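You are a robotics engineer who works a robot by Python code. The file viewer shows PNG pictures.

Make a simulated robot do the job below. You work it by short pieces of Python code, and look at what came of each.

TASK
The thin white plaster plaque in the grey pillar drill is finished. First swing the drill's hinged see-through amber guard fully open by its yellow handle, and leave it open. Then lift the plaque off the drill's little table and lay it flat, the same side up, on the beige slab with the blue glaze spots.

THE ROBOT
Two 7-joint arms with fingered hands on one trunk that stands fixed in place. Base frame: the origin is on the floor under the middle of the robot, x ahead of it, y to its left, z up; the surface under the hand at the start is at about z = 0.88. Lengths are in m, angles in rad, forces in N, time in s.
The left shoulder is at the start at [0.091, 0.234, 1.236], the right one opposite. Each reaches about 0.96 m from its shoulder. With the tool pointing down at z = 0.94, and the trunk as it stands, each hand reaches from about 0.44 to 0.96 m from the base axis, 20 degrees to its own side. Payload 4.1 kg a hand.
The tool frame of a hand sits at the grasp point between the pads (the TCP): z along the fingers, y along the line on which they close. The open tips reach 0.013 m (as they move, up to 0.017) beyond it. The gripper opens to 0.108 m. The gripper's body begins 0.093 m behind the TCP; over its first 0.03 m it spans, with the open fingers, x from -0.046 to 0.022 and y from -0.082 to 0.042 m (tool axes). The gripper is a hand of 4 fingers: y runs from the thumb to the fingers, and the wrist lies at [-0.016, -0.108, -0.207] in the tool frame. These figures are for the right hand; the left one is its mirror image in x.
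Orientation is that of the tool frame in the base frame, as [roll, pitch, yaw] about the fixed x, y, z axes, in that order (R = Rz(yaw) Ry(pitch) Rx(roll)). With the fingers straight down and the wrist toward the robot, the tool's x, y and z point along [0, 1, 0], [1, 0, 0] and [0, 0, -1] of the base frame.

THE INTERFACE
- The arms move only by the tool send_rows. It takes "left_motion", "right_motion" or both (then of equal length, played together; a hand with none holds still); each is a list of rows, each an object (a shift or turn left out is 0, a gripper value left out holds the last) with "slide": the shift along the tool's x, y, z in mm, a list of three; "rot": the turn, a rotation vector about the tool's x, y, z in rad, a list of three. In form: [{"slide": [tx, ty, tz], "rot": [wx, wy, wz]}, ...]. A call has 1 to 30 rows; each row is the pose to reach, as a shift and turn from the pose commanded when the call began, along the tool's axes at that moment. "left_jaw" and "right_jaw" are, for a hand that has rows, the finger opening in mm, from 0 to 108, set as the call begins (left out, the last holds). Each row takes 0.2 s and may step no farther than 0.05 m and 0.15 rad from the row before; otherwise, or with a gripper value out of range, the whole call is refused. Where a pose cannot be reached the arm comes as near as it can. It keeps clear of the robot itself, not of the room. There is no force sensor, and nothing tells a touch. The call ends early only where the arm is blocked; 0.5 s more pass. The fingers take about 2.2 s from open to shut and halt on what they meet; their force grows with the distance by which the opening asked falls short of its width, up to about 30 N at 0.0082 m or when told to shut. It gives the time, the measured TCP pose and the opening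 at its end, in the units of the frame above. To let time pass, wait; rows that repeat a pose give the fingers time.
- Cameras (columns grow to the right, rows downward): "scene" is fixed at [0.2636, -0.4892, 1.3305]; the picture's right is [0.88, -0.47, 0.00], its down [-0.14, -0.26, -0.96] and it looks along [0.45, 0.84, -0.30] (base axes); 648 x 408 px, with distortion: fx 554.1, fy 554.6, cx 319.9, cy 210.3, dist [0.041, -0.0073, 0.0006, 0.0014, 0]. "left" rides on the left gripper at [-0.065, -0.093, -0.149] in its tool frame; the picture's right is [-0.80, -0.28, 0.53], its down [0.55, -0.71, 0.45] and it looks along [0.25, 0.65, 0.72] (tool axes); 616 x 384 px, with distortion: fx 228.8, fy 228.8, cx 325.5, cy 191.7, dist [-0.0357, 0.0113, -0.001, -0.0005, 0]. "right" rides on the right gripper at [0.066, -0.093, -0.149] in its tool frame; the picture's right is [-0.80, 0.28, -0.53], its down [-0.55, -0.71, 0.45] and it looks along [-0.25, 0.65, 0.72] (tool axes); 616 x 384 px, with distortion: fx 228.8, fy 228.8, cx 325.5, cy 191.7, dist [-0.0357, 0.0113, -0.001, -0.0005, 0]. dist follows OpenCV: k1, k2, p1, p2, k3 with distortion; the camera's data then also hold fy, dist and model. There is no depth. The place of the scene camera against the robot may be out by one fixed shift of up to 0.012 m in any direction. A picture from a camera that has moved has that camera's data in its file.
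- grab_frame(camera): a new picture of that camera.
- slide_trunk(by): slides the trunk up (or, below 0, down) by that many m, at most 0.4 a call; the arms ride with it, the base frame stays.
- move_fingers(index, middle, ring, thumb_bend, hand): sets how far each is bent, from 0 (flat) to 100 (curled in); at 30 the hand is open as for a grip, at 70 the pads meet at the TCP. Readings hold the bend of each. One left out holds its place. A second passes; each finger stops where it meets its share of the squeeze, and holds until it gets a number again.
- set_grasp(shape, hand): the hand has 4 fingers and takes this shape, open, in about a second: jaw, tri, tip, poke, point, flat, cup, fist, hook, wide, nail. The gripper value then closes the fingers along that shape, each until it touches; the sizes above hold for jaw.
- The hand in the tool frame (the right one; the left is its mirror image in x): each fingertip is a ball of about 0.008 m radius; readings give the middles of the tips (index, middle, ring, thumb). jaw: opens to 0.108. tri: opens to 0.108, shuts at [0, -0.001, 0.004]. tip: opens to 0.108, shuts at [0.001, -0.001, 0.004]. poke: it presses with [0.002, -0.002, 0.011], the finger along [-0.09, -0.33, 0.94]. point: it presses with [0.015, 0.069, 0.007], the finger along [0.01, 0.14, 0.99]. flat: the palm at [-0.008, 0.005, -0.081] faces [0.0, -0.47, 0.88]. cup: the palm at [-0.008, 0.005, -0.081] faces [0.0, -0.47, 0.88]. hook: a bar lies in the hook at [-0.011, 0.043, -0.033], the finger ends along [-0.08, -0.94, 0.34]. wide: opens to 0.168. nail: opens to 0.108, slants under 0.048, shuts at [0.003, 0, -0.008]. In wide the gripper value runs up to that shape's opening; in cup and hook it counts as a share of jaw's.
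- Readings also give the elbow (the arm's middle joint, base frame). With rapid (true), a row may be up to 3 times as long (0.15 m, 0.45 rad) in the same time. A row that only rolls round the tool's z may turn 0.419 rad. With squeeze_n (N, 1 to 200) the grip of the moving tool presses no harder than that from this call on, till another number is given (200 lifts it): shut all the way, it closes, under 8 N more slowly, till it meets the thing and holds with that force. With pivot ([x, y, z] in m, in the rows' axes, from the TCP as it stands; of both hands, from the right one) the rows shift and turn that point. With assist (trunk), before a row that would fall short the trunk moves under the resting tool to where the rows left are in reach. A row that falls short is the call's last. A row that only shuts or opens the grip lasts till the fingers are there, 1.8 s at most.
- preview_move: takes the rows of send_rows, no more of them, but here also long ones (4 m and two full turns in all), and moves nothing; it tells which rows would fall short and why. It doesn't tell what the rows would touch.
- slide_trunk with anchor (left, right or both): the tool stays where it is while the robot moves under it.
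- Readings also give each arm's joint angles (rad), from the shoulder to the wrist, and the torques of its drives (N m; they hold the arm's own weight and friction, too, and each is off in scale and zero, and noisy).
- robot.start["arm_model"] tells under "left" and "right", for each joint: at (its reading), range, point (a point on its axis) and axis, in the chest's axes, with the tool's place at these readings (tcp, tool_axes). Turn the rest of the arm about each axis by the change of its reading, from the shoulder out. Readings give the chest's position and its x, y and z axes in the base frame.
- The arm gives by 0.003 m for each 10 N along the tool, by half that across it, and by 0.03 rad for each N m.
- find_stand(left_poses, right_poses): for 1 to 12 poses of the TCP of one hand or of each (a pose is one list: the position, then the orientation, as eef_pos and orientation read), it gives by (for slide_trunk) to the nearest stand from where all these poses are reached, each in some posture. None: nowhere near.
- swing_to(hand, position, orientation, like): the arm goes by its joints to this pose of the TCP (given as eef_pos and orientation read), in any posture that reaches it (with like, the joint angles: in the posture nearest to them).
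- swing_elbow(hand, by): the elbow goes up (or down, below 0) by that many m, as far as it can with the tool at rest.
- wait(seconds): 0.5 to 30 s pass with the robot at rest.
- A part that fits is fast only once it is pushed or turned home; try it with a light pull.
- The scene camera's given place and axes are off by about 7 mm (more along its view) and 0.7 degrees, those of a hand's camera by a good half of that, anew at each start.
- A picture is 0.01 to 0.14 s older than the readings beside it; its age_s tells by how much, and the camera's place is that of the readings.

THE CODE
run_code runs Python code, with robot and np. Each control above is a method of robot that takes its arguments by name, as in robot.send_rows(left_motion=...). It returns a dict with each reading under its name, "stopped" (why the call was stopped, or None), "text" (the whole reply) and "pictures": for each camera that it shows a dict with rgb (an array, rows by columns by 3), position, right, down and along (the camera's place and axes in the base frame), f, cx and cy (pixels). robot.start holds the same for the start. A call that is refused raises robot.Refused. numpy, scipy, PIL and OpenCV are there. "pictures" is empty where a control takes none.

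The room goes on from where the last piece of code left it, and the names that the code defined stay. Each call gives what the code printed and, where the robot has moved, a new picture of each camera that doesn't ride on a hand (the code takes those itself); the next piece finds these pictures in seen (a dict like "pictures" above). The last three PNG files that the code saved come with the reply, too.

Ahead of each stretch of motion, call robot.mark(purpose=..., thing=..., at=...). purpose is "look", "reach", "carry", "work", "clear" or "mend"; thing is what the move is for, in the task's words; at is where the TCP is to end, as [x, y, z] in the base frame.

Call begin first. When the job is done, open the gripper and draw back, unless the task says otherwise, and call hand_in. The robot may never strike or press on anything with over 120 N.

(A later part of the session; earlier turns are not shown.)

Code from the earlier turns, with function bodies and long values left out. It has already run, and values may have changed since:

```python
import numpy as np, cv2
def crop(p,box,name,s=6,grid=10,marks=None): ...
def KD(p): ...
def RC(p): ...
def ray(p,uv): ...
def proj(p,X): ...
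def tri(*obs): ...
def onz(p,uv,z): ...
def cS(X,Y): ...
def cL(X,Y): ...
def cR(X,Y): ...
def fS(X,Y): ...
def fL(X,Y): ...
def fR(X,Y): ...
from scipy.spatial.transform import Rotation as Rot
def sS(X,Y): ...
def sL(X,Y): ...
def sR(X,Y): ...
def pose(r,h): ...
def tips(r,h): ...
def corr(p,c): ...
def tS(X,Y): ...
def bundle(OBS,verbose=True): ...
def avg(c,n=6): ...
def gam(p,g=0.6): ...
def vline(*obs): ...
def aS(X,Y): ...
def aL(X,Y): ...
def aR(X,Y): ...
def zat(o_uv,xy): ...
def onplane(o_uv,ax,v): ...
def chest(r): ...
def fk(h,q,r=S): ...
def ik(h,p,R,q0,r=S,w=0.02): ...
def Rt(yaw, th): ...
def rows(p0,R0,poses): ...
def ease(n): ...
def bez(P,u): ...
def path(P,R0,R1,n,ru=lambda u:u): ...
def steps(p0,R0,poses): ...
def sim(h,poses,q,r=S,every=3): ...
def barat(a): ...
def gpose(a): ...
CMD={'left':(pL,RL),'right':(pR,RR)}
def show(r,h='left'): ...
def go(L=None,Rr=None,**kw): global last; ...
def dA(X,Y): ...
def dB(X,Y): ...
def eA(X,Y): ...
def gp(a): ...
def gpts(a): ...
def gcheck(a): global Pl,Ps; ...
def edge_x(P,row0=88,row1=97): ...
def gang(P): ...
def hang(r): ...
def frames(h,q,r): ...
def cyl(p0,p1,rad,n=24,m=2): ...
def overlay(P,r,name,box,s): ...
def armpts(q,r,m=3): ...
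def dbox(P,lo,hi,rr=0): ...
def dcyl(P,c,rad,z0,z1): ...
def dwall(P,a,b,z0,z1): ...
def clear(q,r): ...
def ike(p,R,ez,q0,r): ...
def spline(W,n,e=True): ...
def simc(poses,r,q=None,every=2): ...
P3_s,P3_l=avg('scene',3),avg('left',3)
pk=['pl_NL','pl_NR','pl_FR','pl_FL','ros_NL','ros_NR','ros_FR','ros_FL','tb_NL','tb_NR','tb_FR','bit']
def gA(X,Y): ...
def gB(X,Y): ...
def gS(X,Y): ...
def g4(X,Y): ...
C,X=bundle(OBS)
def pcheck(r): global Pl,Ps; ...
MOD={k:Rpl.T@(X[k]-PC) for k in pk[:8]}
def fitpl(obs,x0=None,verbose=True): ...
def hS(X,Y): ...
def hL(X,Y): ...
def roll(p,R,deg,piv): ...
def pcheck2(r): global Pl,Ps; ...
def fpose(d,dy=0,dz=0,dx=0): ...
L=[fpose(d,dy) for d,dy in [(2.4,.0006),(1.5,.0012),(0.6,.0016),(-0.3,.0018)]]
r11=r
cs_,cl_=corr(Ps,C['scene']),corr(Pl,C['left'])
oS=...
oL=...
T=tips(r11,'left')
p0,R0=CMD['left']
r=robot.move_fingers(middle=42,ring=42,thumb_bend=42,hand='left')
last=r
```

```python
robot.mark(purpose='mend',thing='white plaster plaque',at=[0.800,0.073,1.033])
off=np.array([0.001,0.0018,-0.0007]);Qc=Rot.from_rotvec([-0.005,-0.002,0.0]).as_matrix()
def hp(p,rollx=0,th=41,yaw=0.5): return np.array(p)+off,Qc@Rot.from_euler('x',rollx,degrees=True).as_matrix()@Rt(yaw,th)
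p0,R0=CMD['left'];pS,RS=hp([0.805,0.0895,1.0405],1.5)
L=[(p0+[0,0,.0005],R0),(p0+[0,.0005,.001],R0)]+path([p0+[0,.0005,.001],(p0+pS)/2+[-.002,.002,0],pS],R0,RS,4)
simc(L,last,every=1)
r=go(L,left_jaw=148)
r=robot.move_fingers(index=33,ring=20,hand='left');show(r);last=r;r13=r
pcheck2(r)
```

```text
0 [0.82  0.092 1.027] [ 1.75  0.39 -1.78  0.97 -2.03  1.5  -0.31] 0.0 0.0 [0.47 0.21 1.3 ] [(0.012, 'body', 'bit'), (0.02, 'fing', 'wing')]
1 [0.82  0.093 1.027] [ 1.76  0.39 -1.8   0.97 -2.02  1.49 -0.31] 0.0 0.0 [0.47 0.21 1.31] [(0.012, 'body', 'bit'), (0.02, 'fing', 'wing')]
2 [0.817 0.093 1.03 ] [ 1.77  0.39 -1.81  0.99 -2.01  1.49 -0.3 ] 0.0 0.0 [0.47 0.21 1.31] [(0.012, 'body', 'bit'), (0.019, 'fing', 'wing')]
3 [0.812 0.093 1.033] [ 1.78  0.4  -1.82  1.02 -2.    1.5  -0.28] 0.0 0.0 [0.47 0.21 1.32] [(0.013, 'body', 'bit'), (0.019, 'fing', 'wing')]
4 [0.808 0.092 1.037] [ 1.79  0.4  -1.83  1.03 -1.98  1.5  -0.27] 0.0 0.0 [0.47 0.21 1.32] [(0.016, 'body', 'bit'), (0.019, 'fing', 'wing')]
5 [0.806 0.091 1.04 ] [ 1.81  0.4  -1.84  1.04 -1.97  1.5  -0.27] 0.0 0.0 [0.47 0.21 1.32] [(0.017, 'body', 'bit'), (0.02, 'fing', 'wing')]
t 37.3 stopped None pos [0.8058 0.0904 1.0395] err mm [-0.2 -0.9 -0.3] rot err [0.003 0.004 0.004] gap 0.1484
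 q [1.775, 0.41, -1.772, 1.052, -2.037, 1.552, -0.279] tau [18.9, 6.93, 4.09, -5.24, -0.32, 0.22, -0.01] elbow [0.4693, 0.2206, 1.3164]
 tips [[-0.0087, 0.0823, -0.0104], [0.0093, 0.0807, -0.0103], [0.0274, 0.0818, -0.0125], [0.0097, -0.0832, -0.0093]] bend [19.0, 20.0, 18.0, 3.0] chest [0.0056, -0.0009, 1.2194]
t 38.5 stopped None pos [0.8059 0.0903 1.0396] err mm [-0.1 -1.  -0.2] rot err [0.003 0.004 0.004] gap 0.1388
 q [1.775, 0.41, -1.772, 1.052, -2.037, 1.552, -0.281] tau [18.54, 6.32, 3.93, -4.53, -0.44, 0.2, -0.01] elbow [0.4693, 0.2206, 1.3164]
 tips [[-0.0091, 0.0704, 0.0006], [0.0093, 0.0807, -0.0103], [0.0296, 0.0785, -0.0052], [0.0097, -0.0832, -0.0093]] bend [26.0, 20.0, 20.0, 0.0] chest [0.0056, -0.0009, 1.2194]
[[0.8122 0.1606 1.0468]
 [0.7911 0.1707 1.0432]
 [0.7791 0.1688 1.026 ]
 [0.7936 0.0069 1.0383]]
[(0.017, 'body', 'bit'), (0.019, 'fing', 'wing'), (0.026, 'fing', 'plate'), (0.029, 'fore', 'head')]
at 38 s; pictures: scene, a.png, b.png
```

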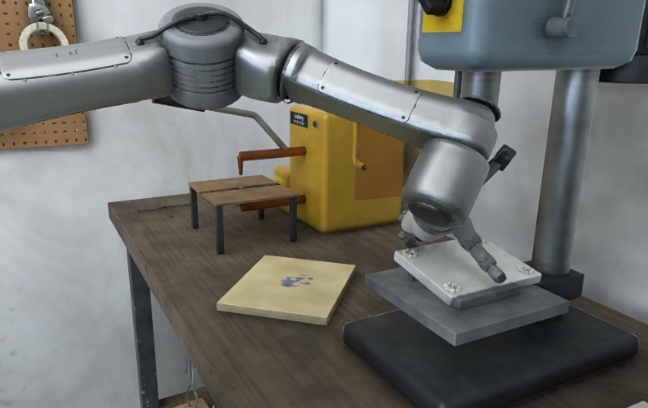

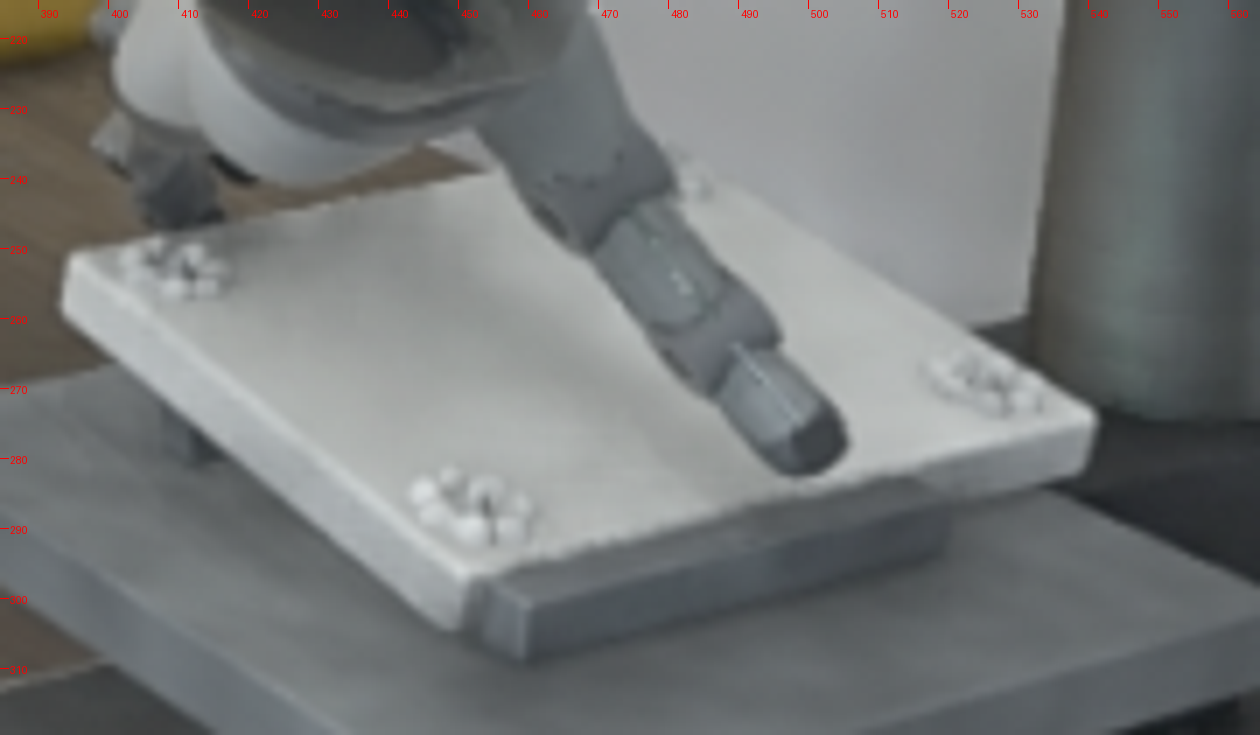

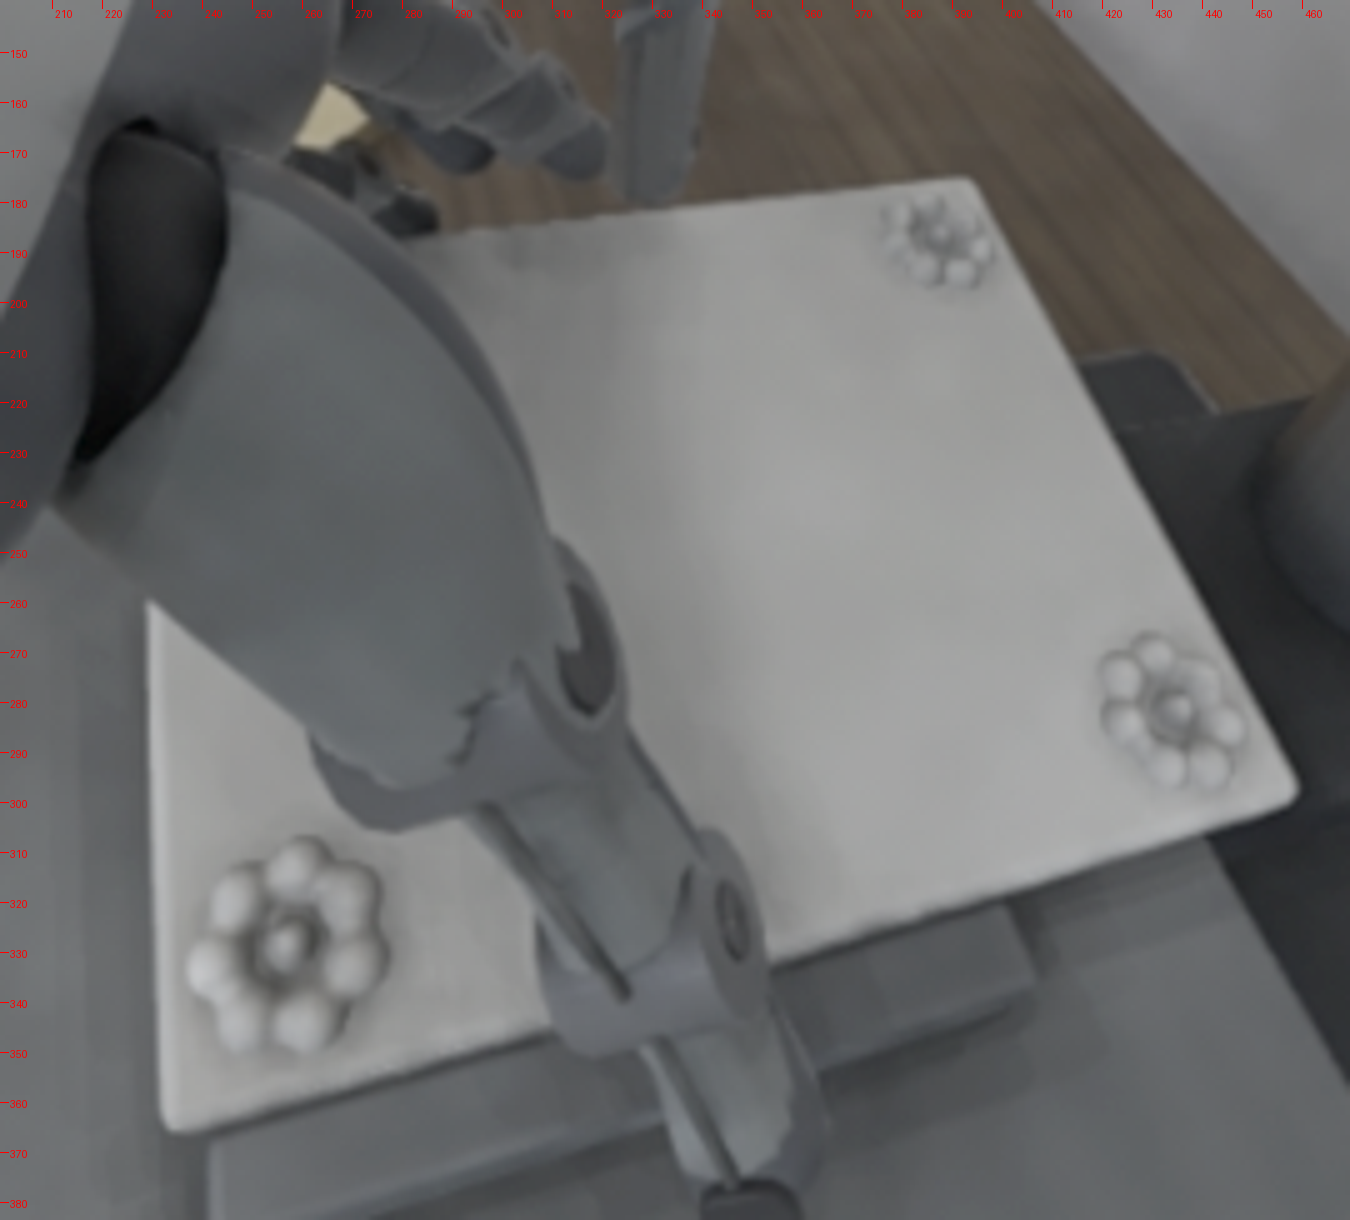

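```python
print(r13['text'])
print(robot.preview_move(left_motion=[{'slide':[0,0,0]}])['text'])
Pl=avg('left',4);cl_=corr(Pl,C['left'])
crop(gam(Pl,.6),(230,90,380,210),'a.png',s=8,marks=proj(cl_,tips(r13,'left')))
```

```text
clock: 38.5
left_eef_pos: [0.8059, 0.0903, 1.0396]
left_orientation: [3.11, 0.714, 3.134]
left_finger_gap: 0.1388
left_shape: fingers
left_bend: [26.0, 20.0, 20.0, 0.0]
left_fingertips: [[-0.0091, 0.0704, 0.0006], [0.0093, 0.0807, -0.0103], [0.0296, 0.0785, -0.0052], [0.0097, -0.0832, -0.0093]]
left_joint angles: [1.775, 0.41, -1.772, 1.052, -2.037, 1.552, -0.281]
left_joint torques: [18.54, 6.32, 3.93, -4.53, -0.44, 0.2, -0.01]
left_elbow: [0.4693, 0.2206, 1.3164]
right_eef_pos: [0.5003, -0.0815, 1.4716]
right_orientation: [-3.139, -0.001, 1.571]
right_finger_gap: 0.1077
right_shape: jaw
right_bend: [30.0, 30.0, 30.0, 30.0]
right_fingertips: [[0.009, 0.0606, 0.0041], [-0.0103, 0.0621, 0.0037], [-0.0286, 0.0618, -0.0007], [-0.0066, -0.0605, 0.0015]]
right_joint angles: [2.267, 1.03, -1.11, 1.847, 1.829, -1.805, 1.375]
right_joint torques: [15.02, 1.76, 6.97, -5.68, -1.9, 0.2, -0.04]
right_elbow: [0.3116, -0.3918, 1.5196]
trunk travel left (down, up): [-0.725, 0.215]
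chest position: [0.0056, -0.0009, 1.2194]
chest axes: [[1.0, 0.0, -0.0045], [0.0, 1.0, 0.0006], [0.0045, -0.0006, 1.0]]
every row is in reach
left fingertips at the last pose, as now bent (base frame): [[0.811, 0.16, 1.048], [0.791, 0.171, 1.044], [0.778, 0.168, 1.026], [0.792, 0.007, 1.038]]
at 38 s; pictures: scene, a.png
```

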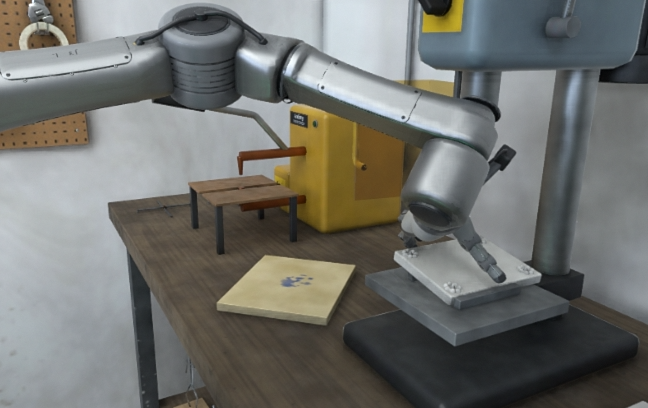

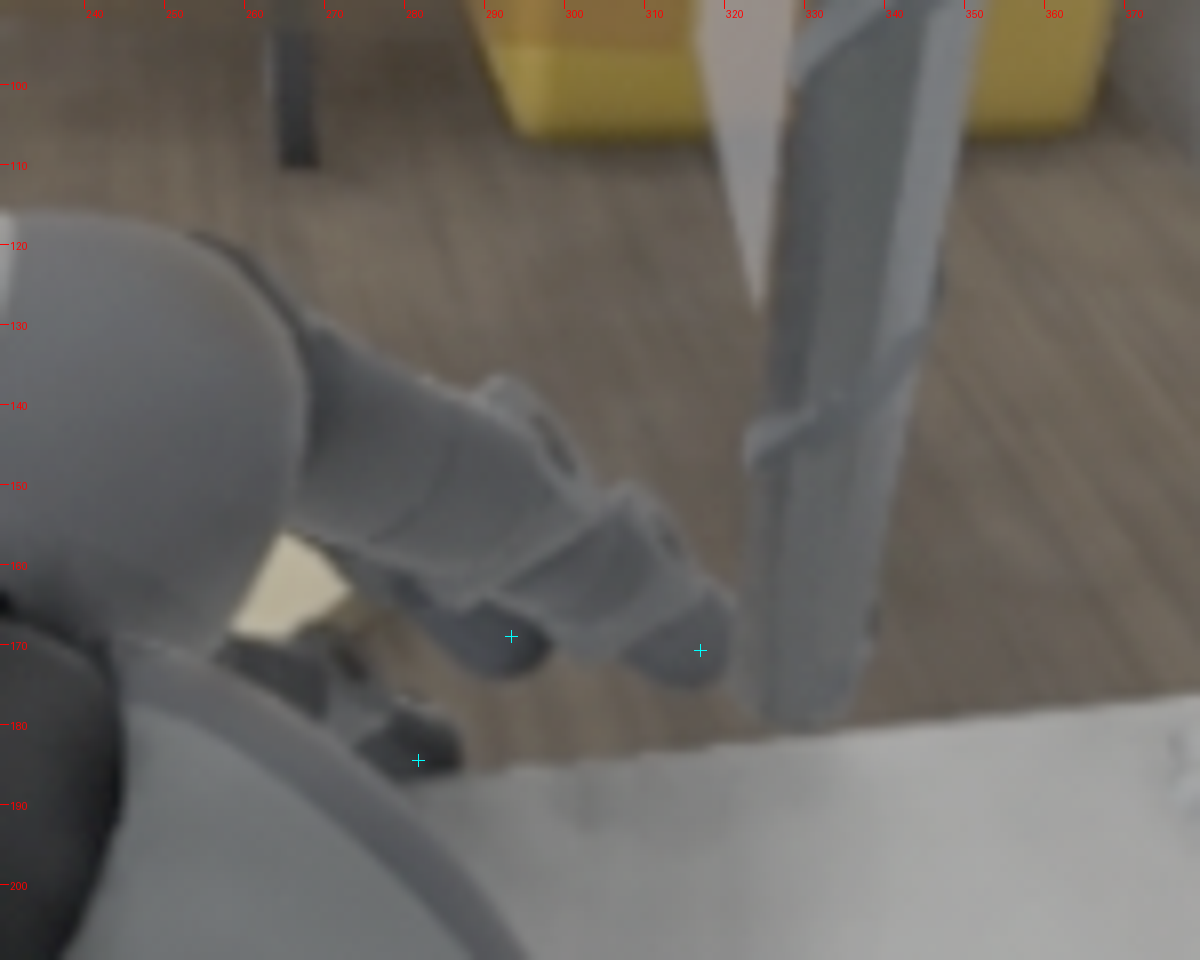

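```python
r=robot.move_fingers(index=33,middle=21,hand='left');show(r);last=r;r14=r
pcheck2(r)
```

```text
t 39.8 stopped None pos [0.8059 0.0903 1.0396] err mm [-0.1 -1.  -0.2] rot err [0.003 0.004 0.004] gap 0.1312
 q [1.775, 0.41, -1.772, 1.052, -2.037, 1.552, -0.281] tau [18.59, 6.22, 3.52, -4.8, -0.4, 0.25, 0.02] elbow [0.4693, 0.2206, 1.3164]
 tips [[-0.0087, 0.0625, 0.0042], [0.0098, 0.0739, 0.0017], [0.0296, 0.0785, -0.0052], [0.0097, -0.0832, -0.0093]] bend [29.0, 24.0, 20.0, 0.0] chest [0.0056, -0.0009, 1.2194]
[[0.8144 0.1528 1.0436]
 [0.7986 0.1643 1.0337]
 [0.7791 0.1688 1.026 ]
 [0.7936 0.0069 1.0383]]
[(0.017, 'body', 'bit'), (0.019, 'fing', 'wing'), (0.026, 'fing', 'plate'), (0.029, 'fore', 'head')]
at 40 s; pictures: scene, a.png, b.png
```

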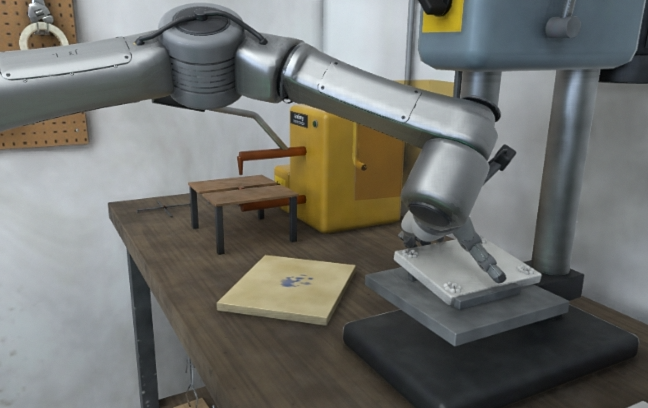

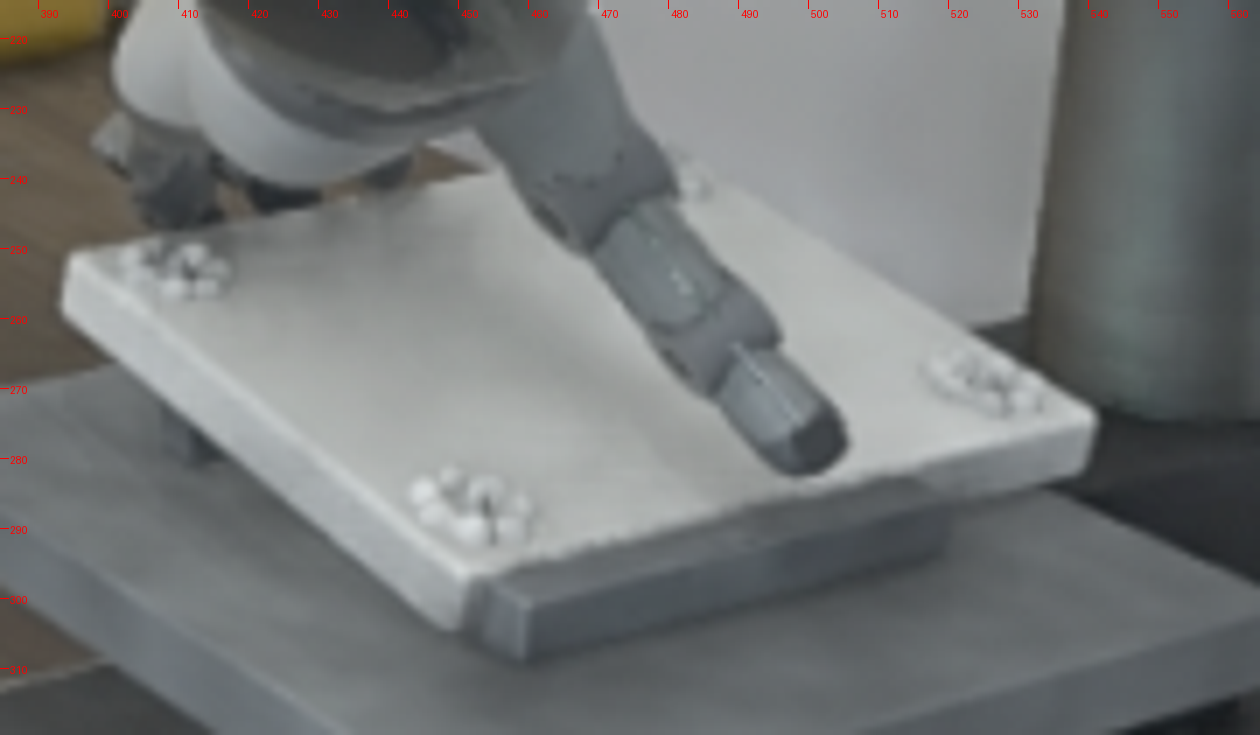

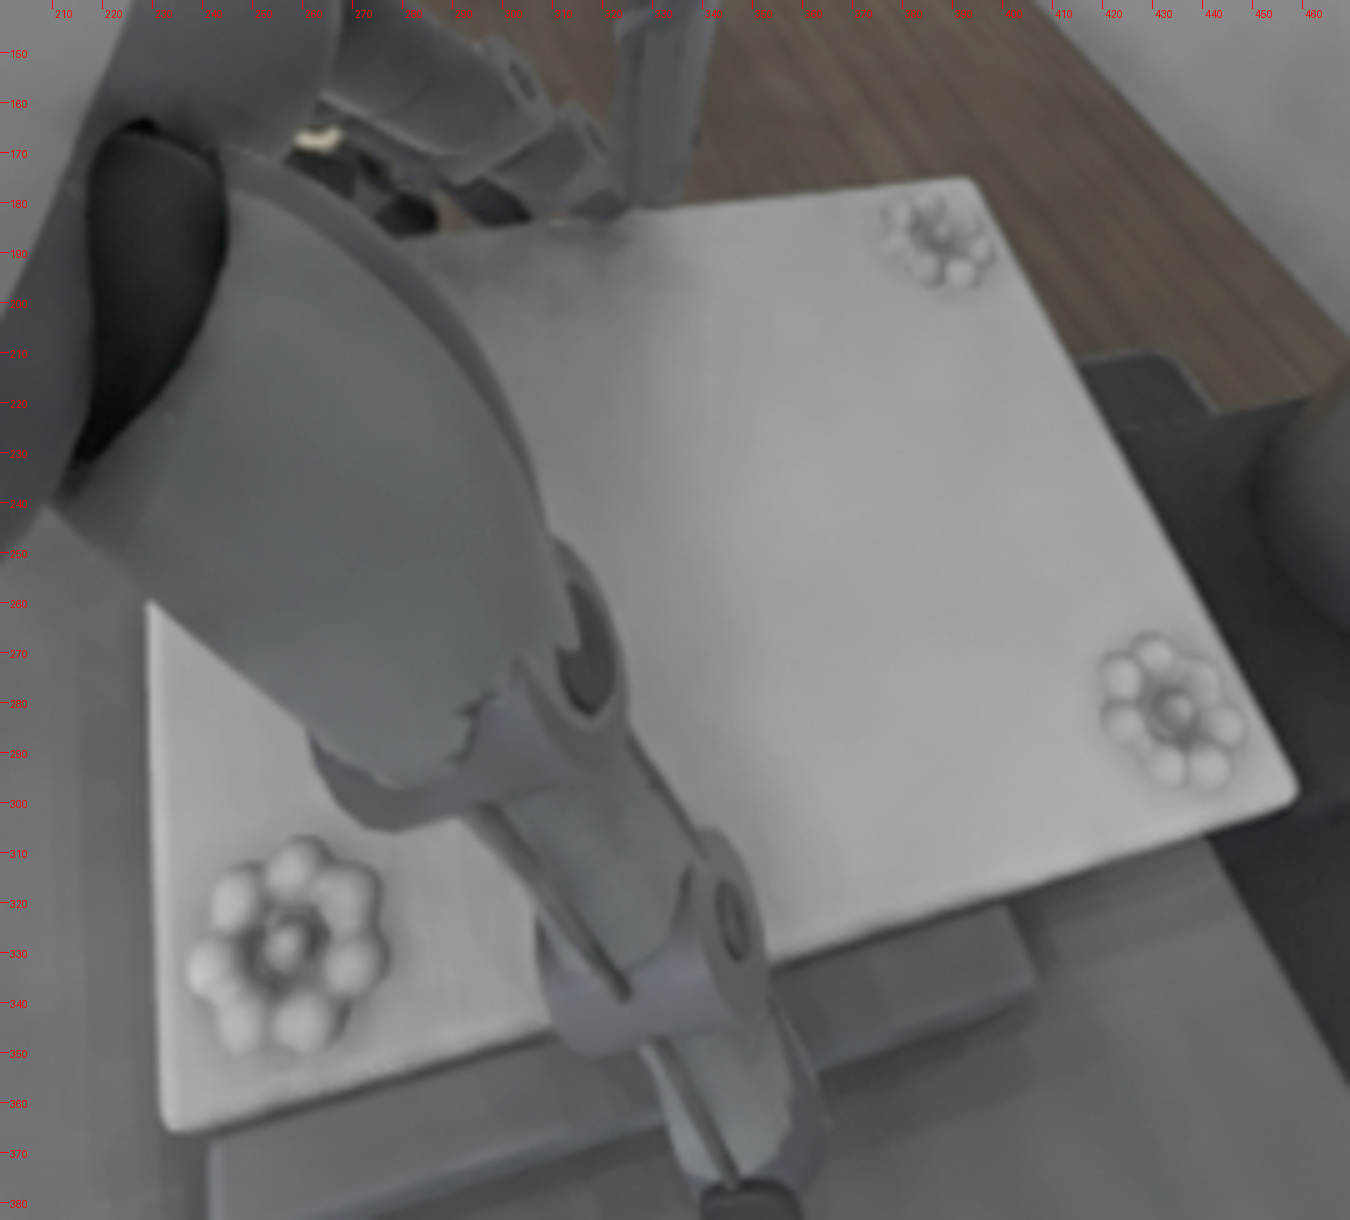

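```python
L=[hp([0.805,y,z],1.5) for y,z in [(0.0872,1.0412),(0.0855,1.0405),(0.0860,1.0375),(0.0868,1.034),(0.0875,1.0315),(0.0877,1.030)]]
r=go(L);r15=r
pcheck2(r)
crop(gam(Ps,.8),(440,255,550,315),'c.png',s=12)
```

```text
t 41.5 stopped None pos [0.8054 0.0892 1.0316] err mm [-0.6 -0.3  2.3] rot err [0.008 0.003 0.001] gap 0.133
 q [1.765, 0.396, -1.778, 1.044, -2.044, 1.546, -0.276] tau [16.93, 5.38, 3.9, -3.53, 0.37, -0.7, 0.09] elbow [0.4721, 0.2192, 1.3092]
 tips [[-0.008, 0.0641, 0.003], [0.0102, 0.0788, 0.002], [0.0295, 0.0771, -0.0049], [0.0097, -0.0832, -0.0093]] bend [28.0, 21.0, 21.0, 0.0] chest [0.0044, -0.0007, 1.2186]
[[0.8128 0.1533 1.0364]
 [0.7982 0.1681 1.0257]
 [0.7792 0.1665 1.0182]
 [0.7928 0.0059 1.0298]]
[(0.019, 'body', 'bit'), (0.023, 'fing', 'wing'), (0.031, 'fing', 'plate'), (0.037, 'fore', 'head')]
at 41 s; pictures: scene, a.png, b.png, c.png
```

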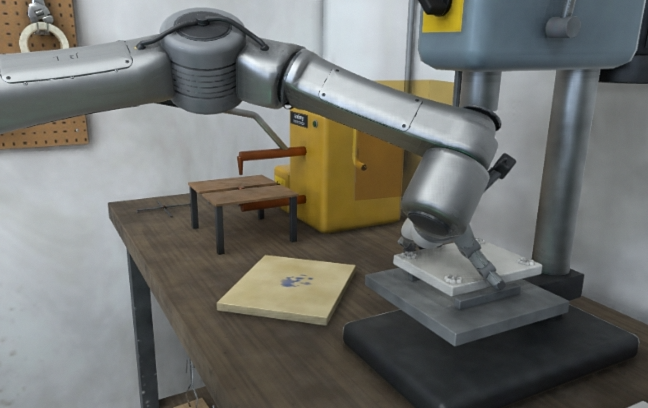

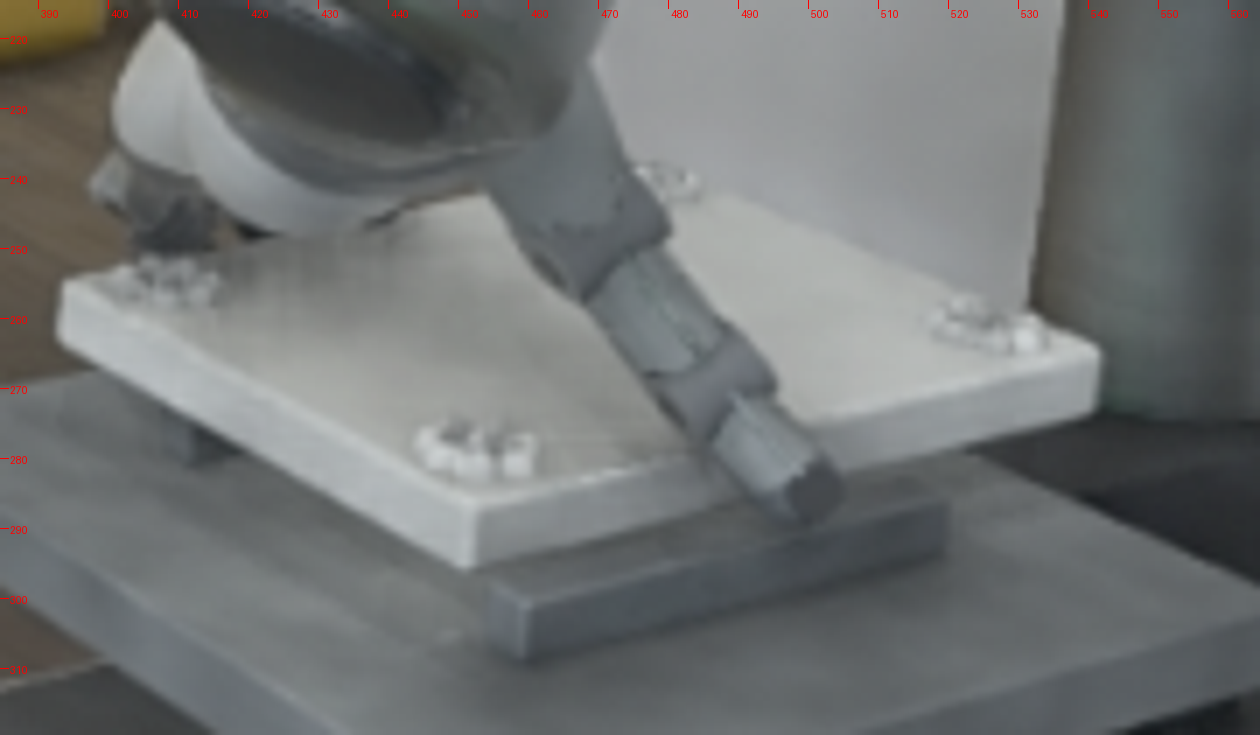

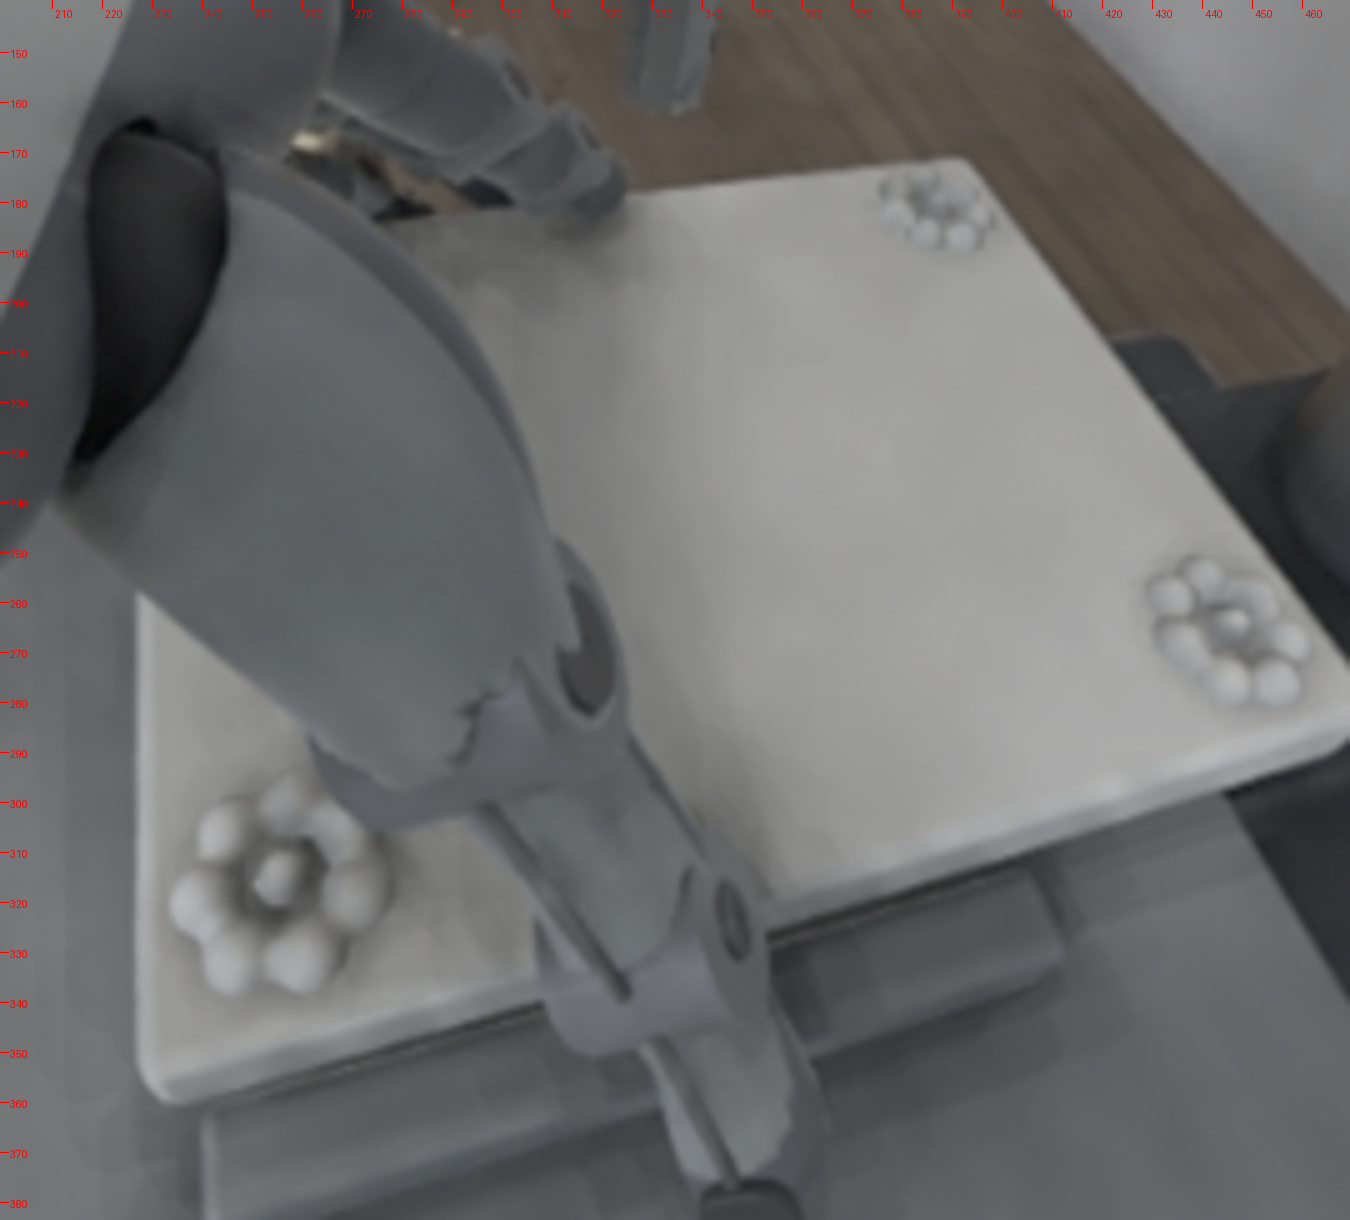

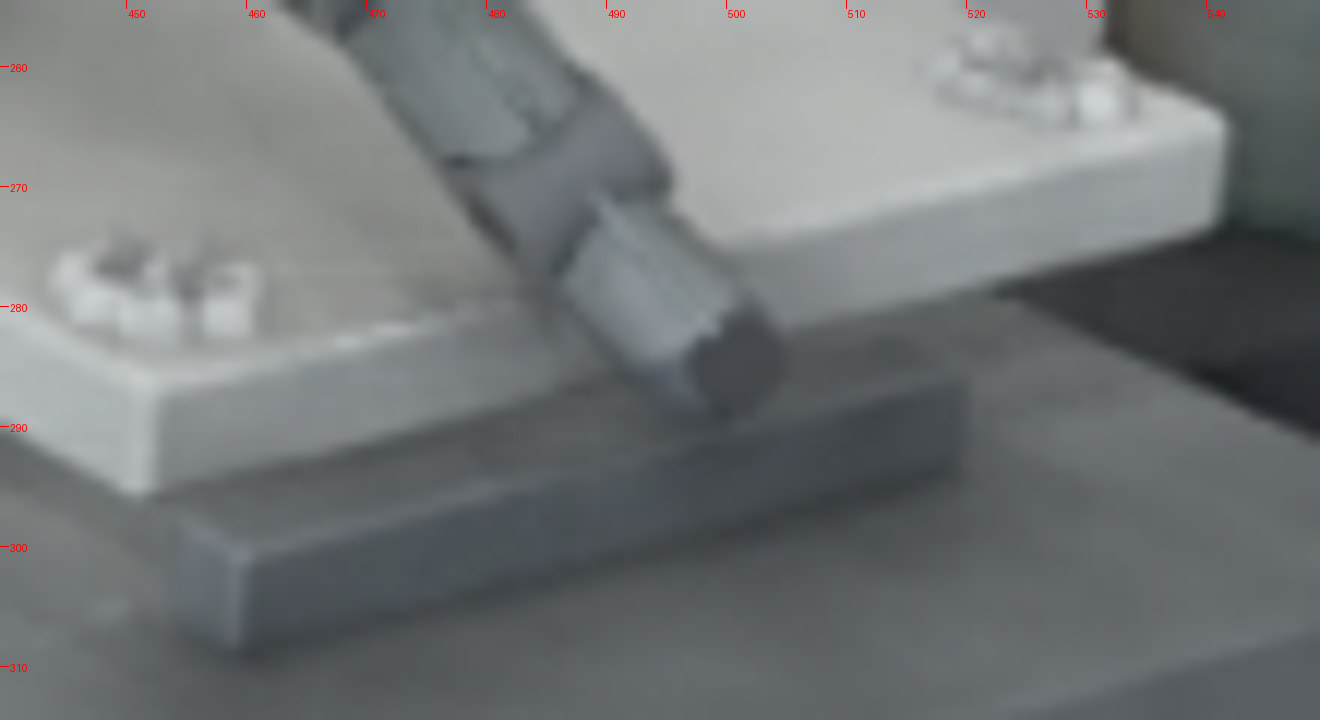

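```python
L=[hp([0.805,y,z],1.5) for y,z in [(0.0872,1.0288),(0.085,1.0283),(0.0815,1.0283),(0.0775,1.0286)]]
r=go(L);r16=r
pcheck2(r)
crop(gam(Ps,.8),(440,255,550,315),'c.png',s=12)
```

```text
t 42.8 stopped None pos [0.8074 0.0831 1.0295] err mm [1.4 3.8 1.6] rot err [ 0.013  0.004 -0.005] gap 0.1359
 q [1.765, 0.379, -1.777, 1.028, -2.047, 1.546, -0.283] tau [17.64, 1.12, 5.92, -0.91, 1.95, -2.21, 0.24] elbow [0.4691, 0.2144, 1.3069]
 tips [[-0.008, 0.0678, 0.0023], [0.0099, 0.0793, 0.0021], [0.0308, 0.0825, -0.0068], [0.0097, -0.0832, -0.0093]] bend [26.0, 21.0, 17.0, 0.0] chest [0.0043, 0.0019, 1.219]
[[ 8.1470e-01  1.5080e-01  1.0353e+00]
 [ 8.0100e-01  1.6260e-01  1.0241e+00]
 [ 7.7940e-01  1.6600e-01  1.0173e+00]
 [ 7.9430e-01 -1.0000e-04  1.0274e+00]]
[(0.019, 'body', 'bit'), (0.022, 'fing', 'wing'), (0.035, 'fing', 'plate'), (0.039, 'fore', 'head')]
at 43 s; pictures: scene, a.png, b.png, c.png
```

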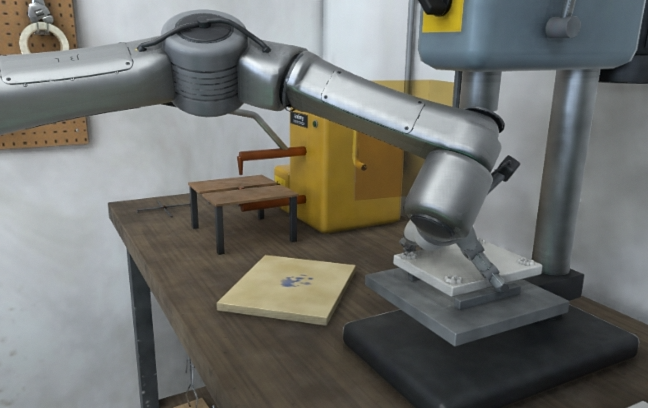

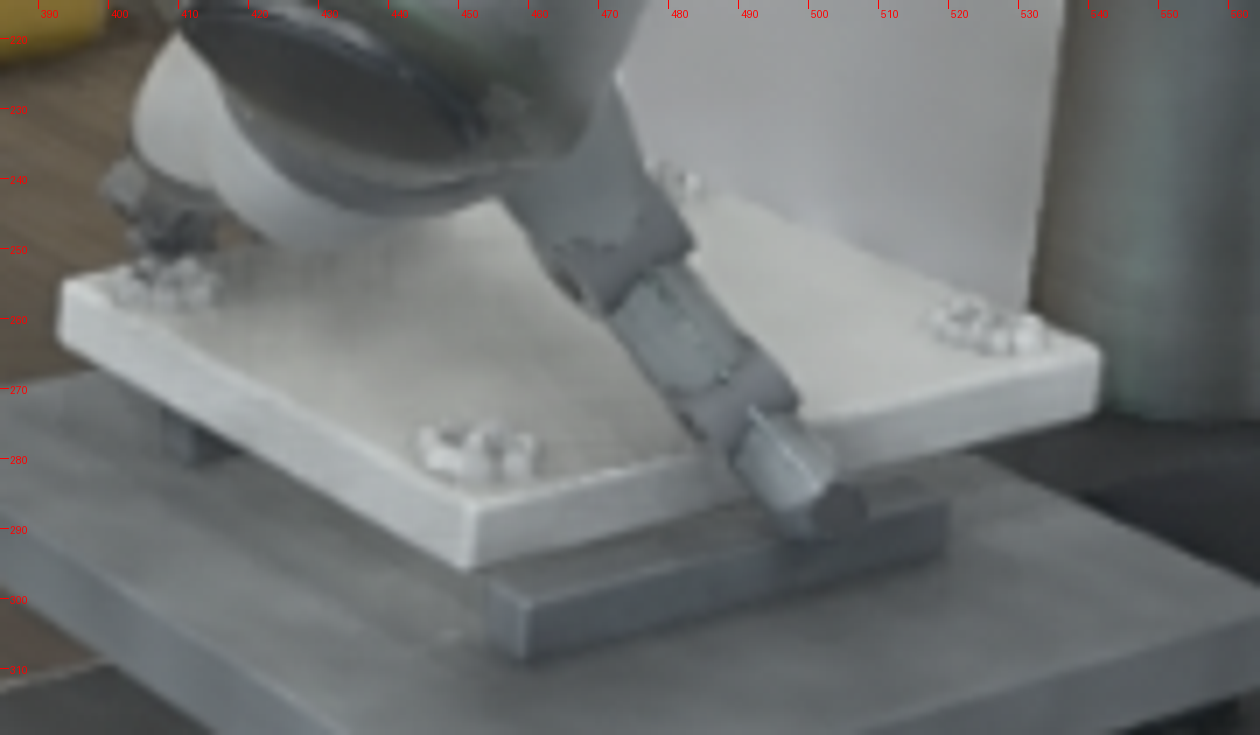

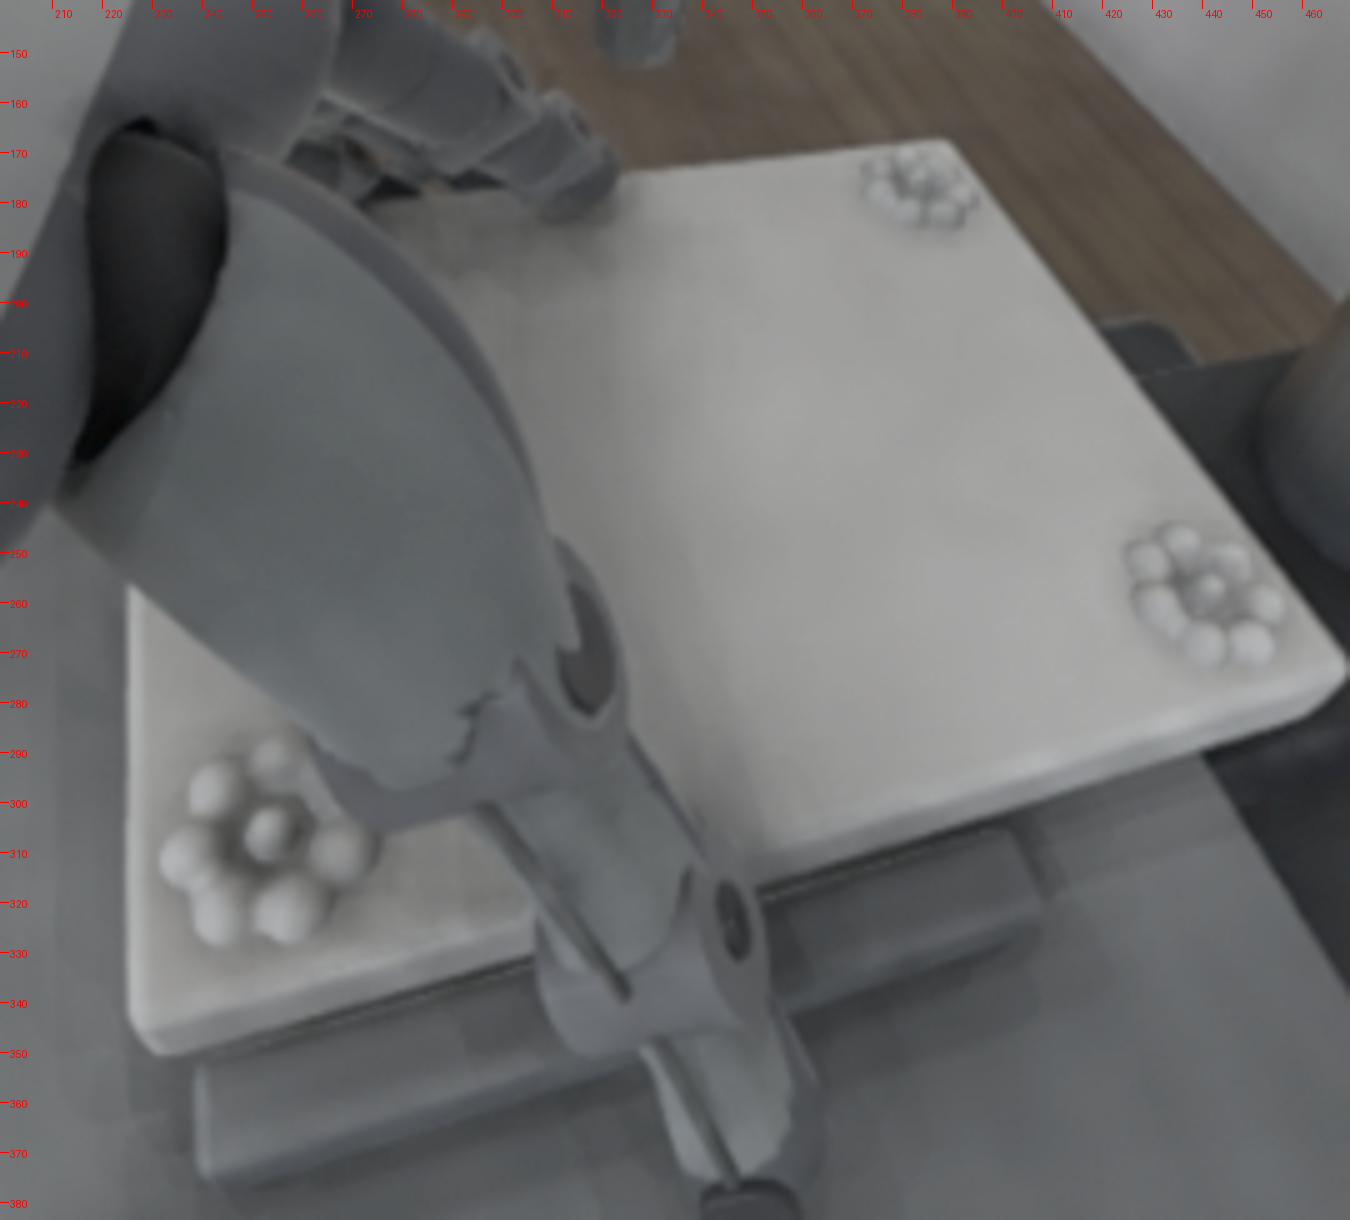

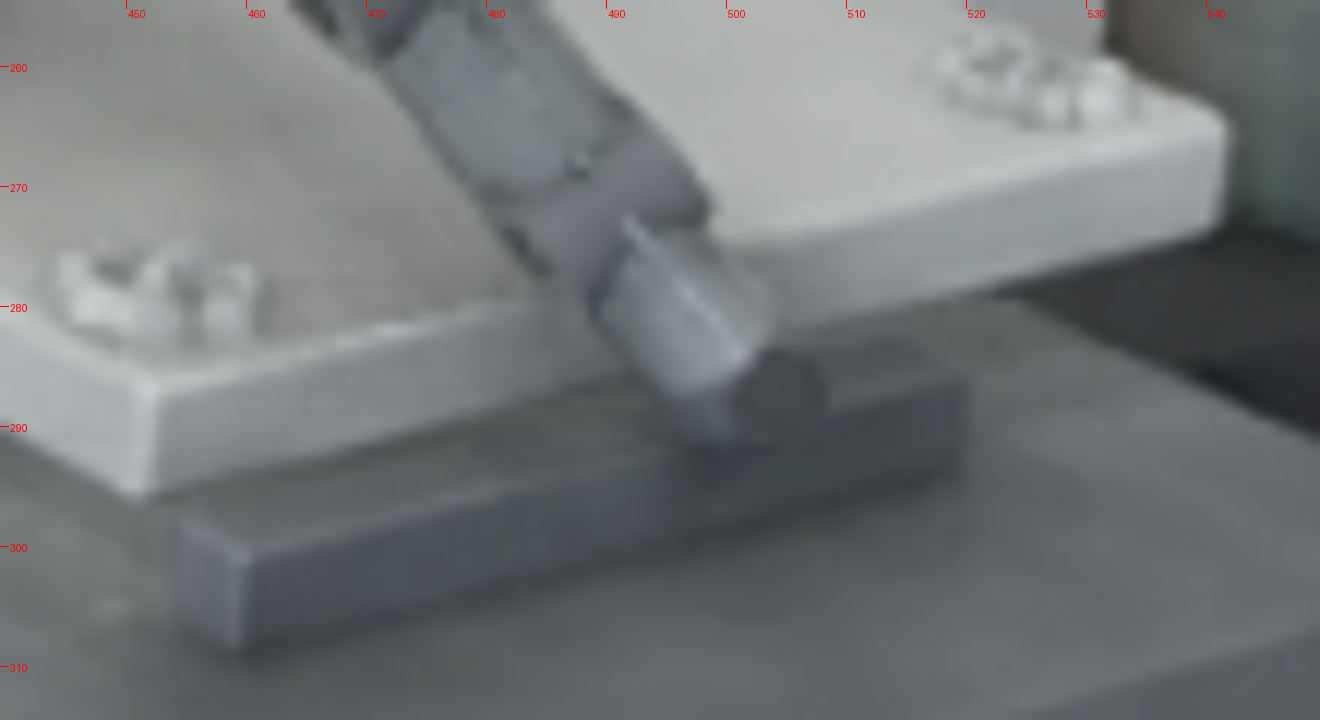

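```python
robot.mark(purpose='reach',thing='white plaster plaque',at=[0.805,0.086,1.031])
r=go([hp([0.805,0.081,1.0288],1.6),hp([0.805,0.0842,1.029],1.7)])
Ps=avg('scene',3);crop(gam(Ps,.8),(440,255,550,315),'c.png',s=12)
cs_=corr(Ps,C['scene'])
def topedge(P,x0=522,x1=536,y0=255,y1=295):
    a=P['rgb'][y0:y1,x0:x1].astype(float).mean((1,2));g=np.diff(a);i=np.argmin(g);w=np.clip(-g[i-1:i+2],0,None);return y0+i+.5+(w[2]-w[0])/w.sum()
print('lower rim row now',topedge(Ps),'at start',topedge(P3_s))
assert abs(topedge(Ps)-topedge(P3_s))<1.5
r=robot.move_fingers(middle=42,ring=42,thumb_bend=42,hand='left');show(r);last=r;r17=r
pcheck2(r)
crop(gam(Ps,.8),(440,255,550,315),'c.png',s=12,marks=proj(cs_,tips(r,'left')))
```

```text
t 43.7 stopped None pos [0.8063 0.0856 1.0302] err mm [ 0.3 -0.4  1.9] rot err [ 0.006  0.001 -0.005] gap 0.1344
 q [1.765, 0.391, -1.778, 1.04, -2.047, 1.545, -0.274] tau [16.4, 3.89, 3.92, -3.49, 1.06, -0.6, 0.14] elbow [0.4704, 0.2148, 1.3103]
 tips [[-0.0073, 0.0666, 0.0018], [0.0111, 0.0781, 0.0031], [0.0292, 0.0812, -0.0072], [0.0097, -0.0832, -0.0093]] bend [27.0, 21.0, 18.0, 0.0] chest [0.005, -0.0011, 1.2193]
lower rim row now 276.52950364456785 at start 277.36902827429316
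t 44.6 stopped None pos [0.8049 0.0876 1.0295] err mm [-1.1  1.6  1.2] rot err [0.01  0.    0.006] gap 0.119
 q [1.763, 0.387, -1.778, 1.035, -2.046, 1.55, -0.272] tau [16.81, 3.52, 4.41, -3.09, 1.06, -1.14, -0.03] elbow [0.4683, 0.2169, 1.3082]
 tips [[-0.0083, 0.0627, 0.0028], [0.0107, 0.074, 0.0036], [0.0295, 0.0777, -0.006], [0.0087, -0.07, -0.0028]] bend [28.0, 23.0, 20.0, 8.0] chest [0.0045, -0.0008, 1.2193]
[[0.8121 0.1503 1.035 ]
 [0.7981 0.1618 1.0223]
 [0.7776 0.1654 1.0173]
 [0.7975 0.0177 1.0235]]
[(0.019, 'body', 'bit'), (0.024, 'fing', 'wing'), (0.034, 'fing', 'plate'), (0.038, 'fore', 'head')]
at 45 s; pictures: scene, a.png, b.png, c.png
```

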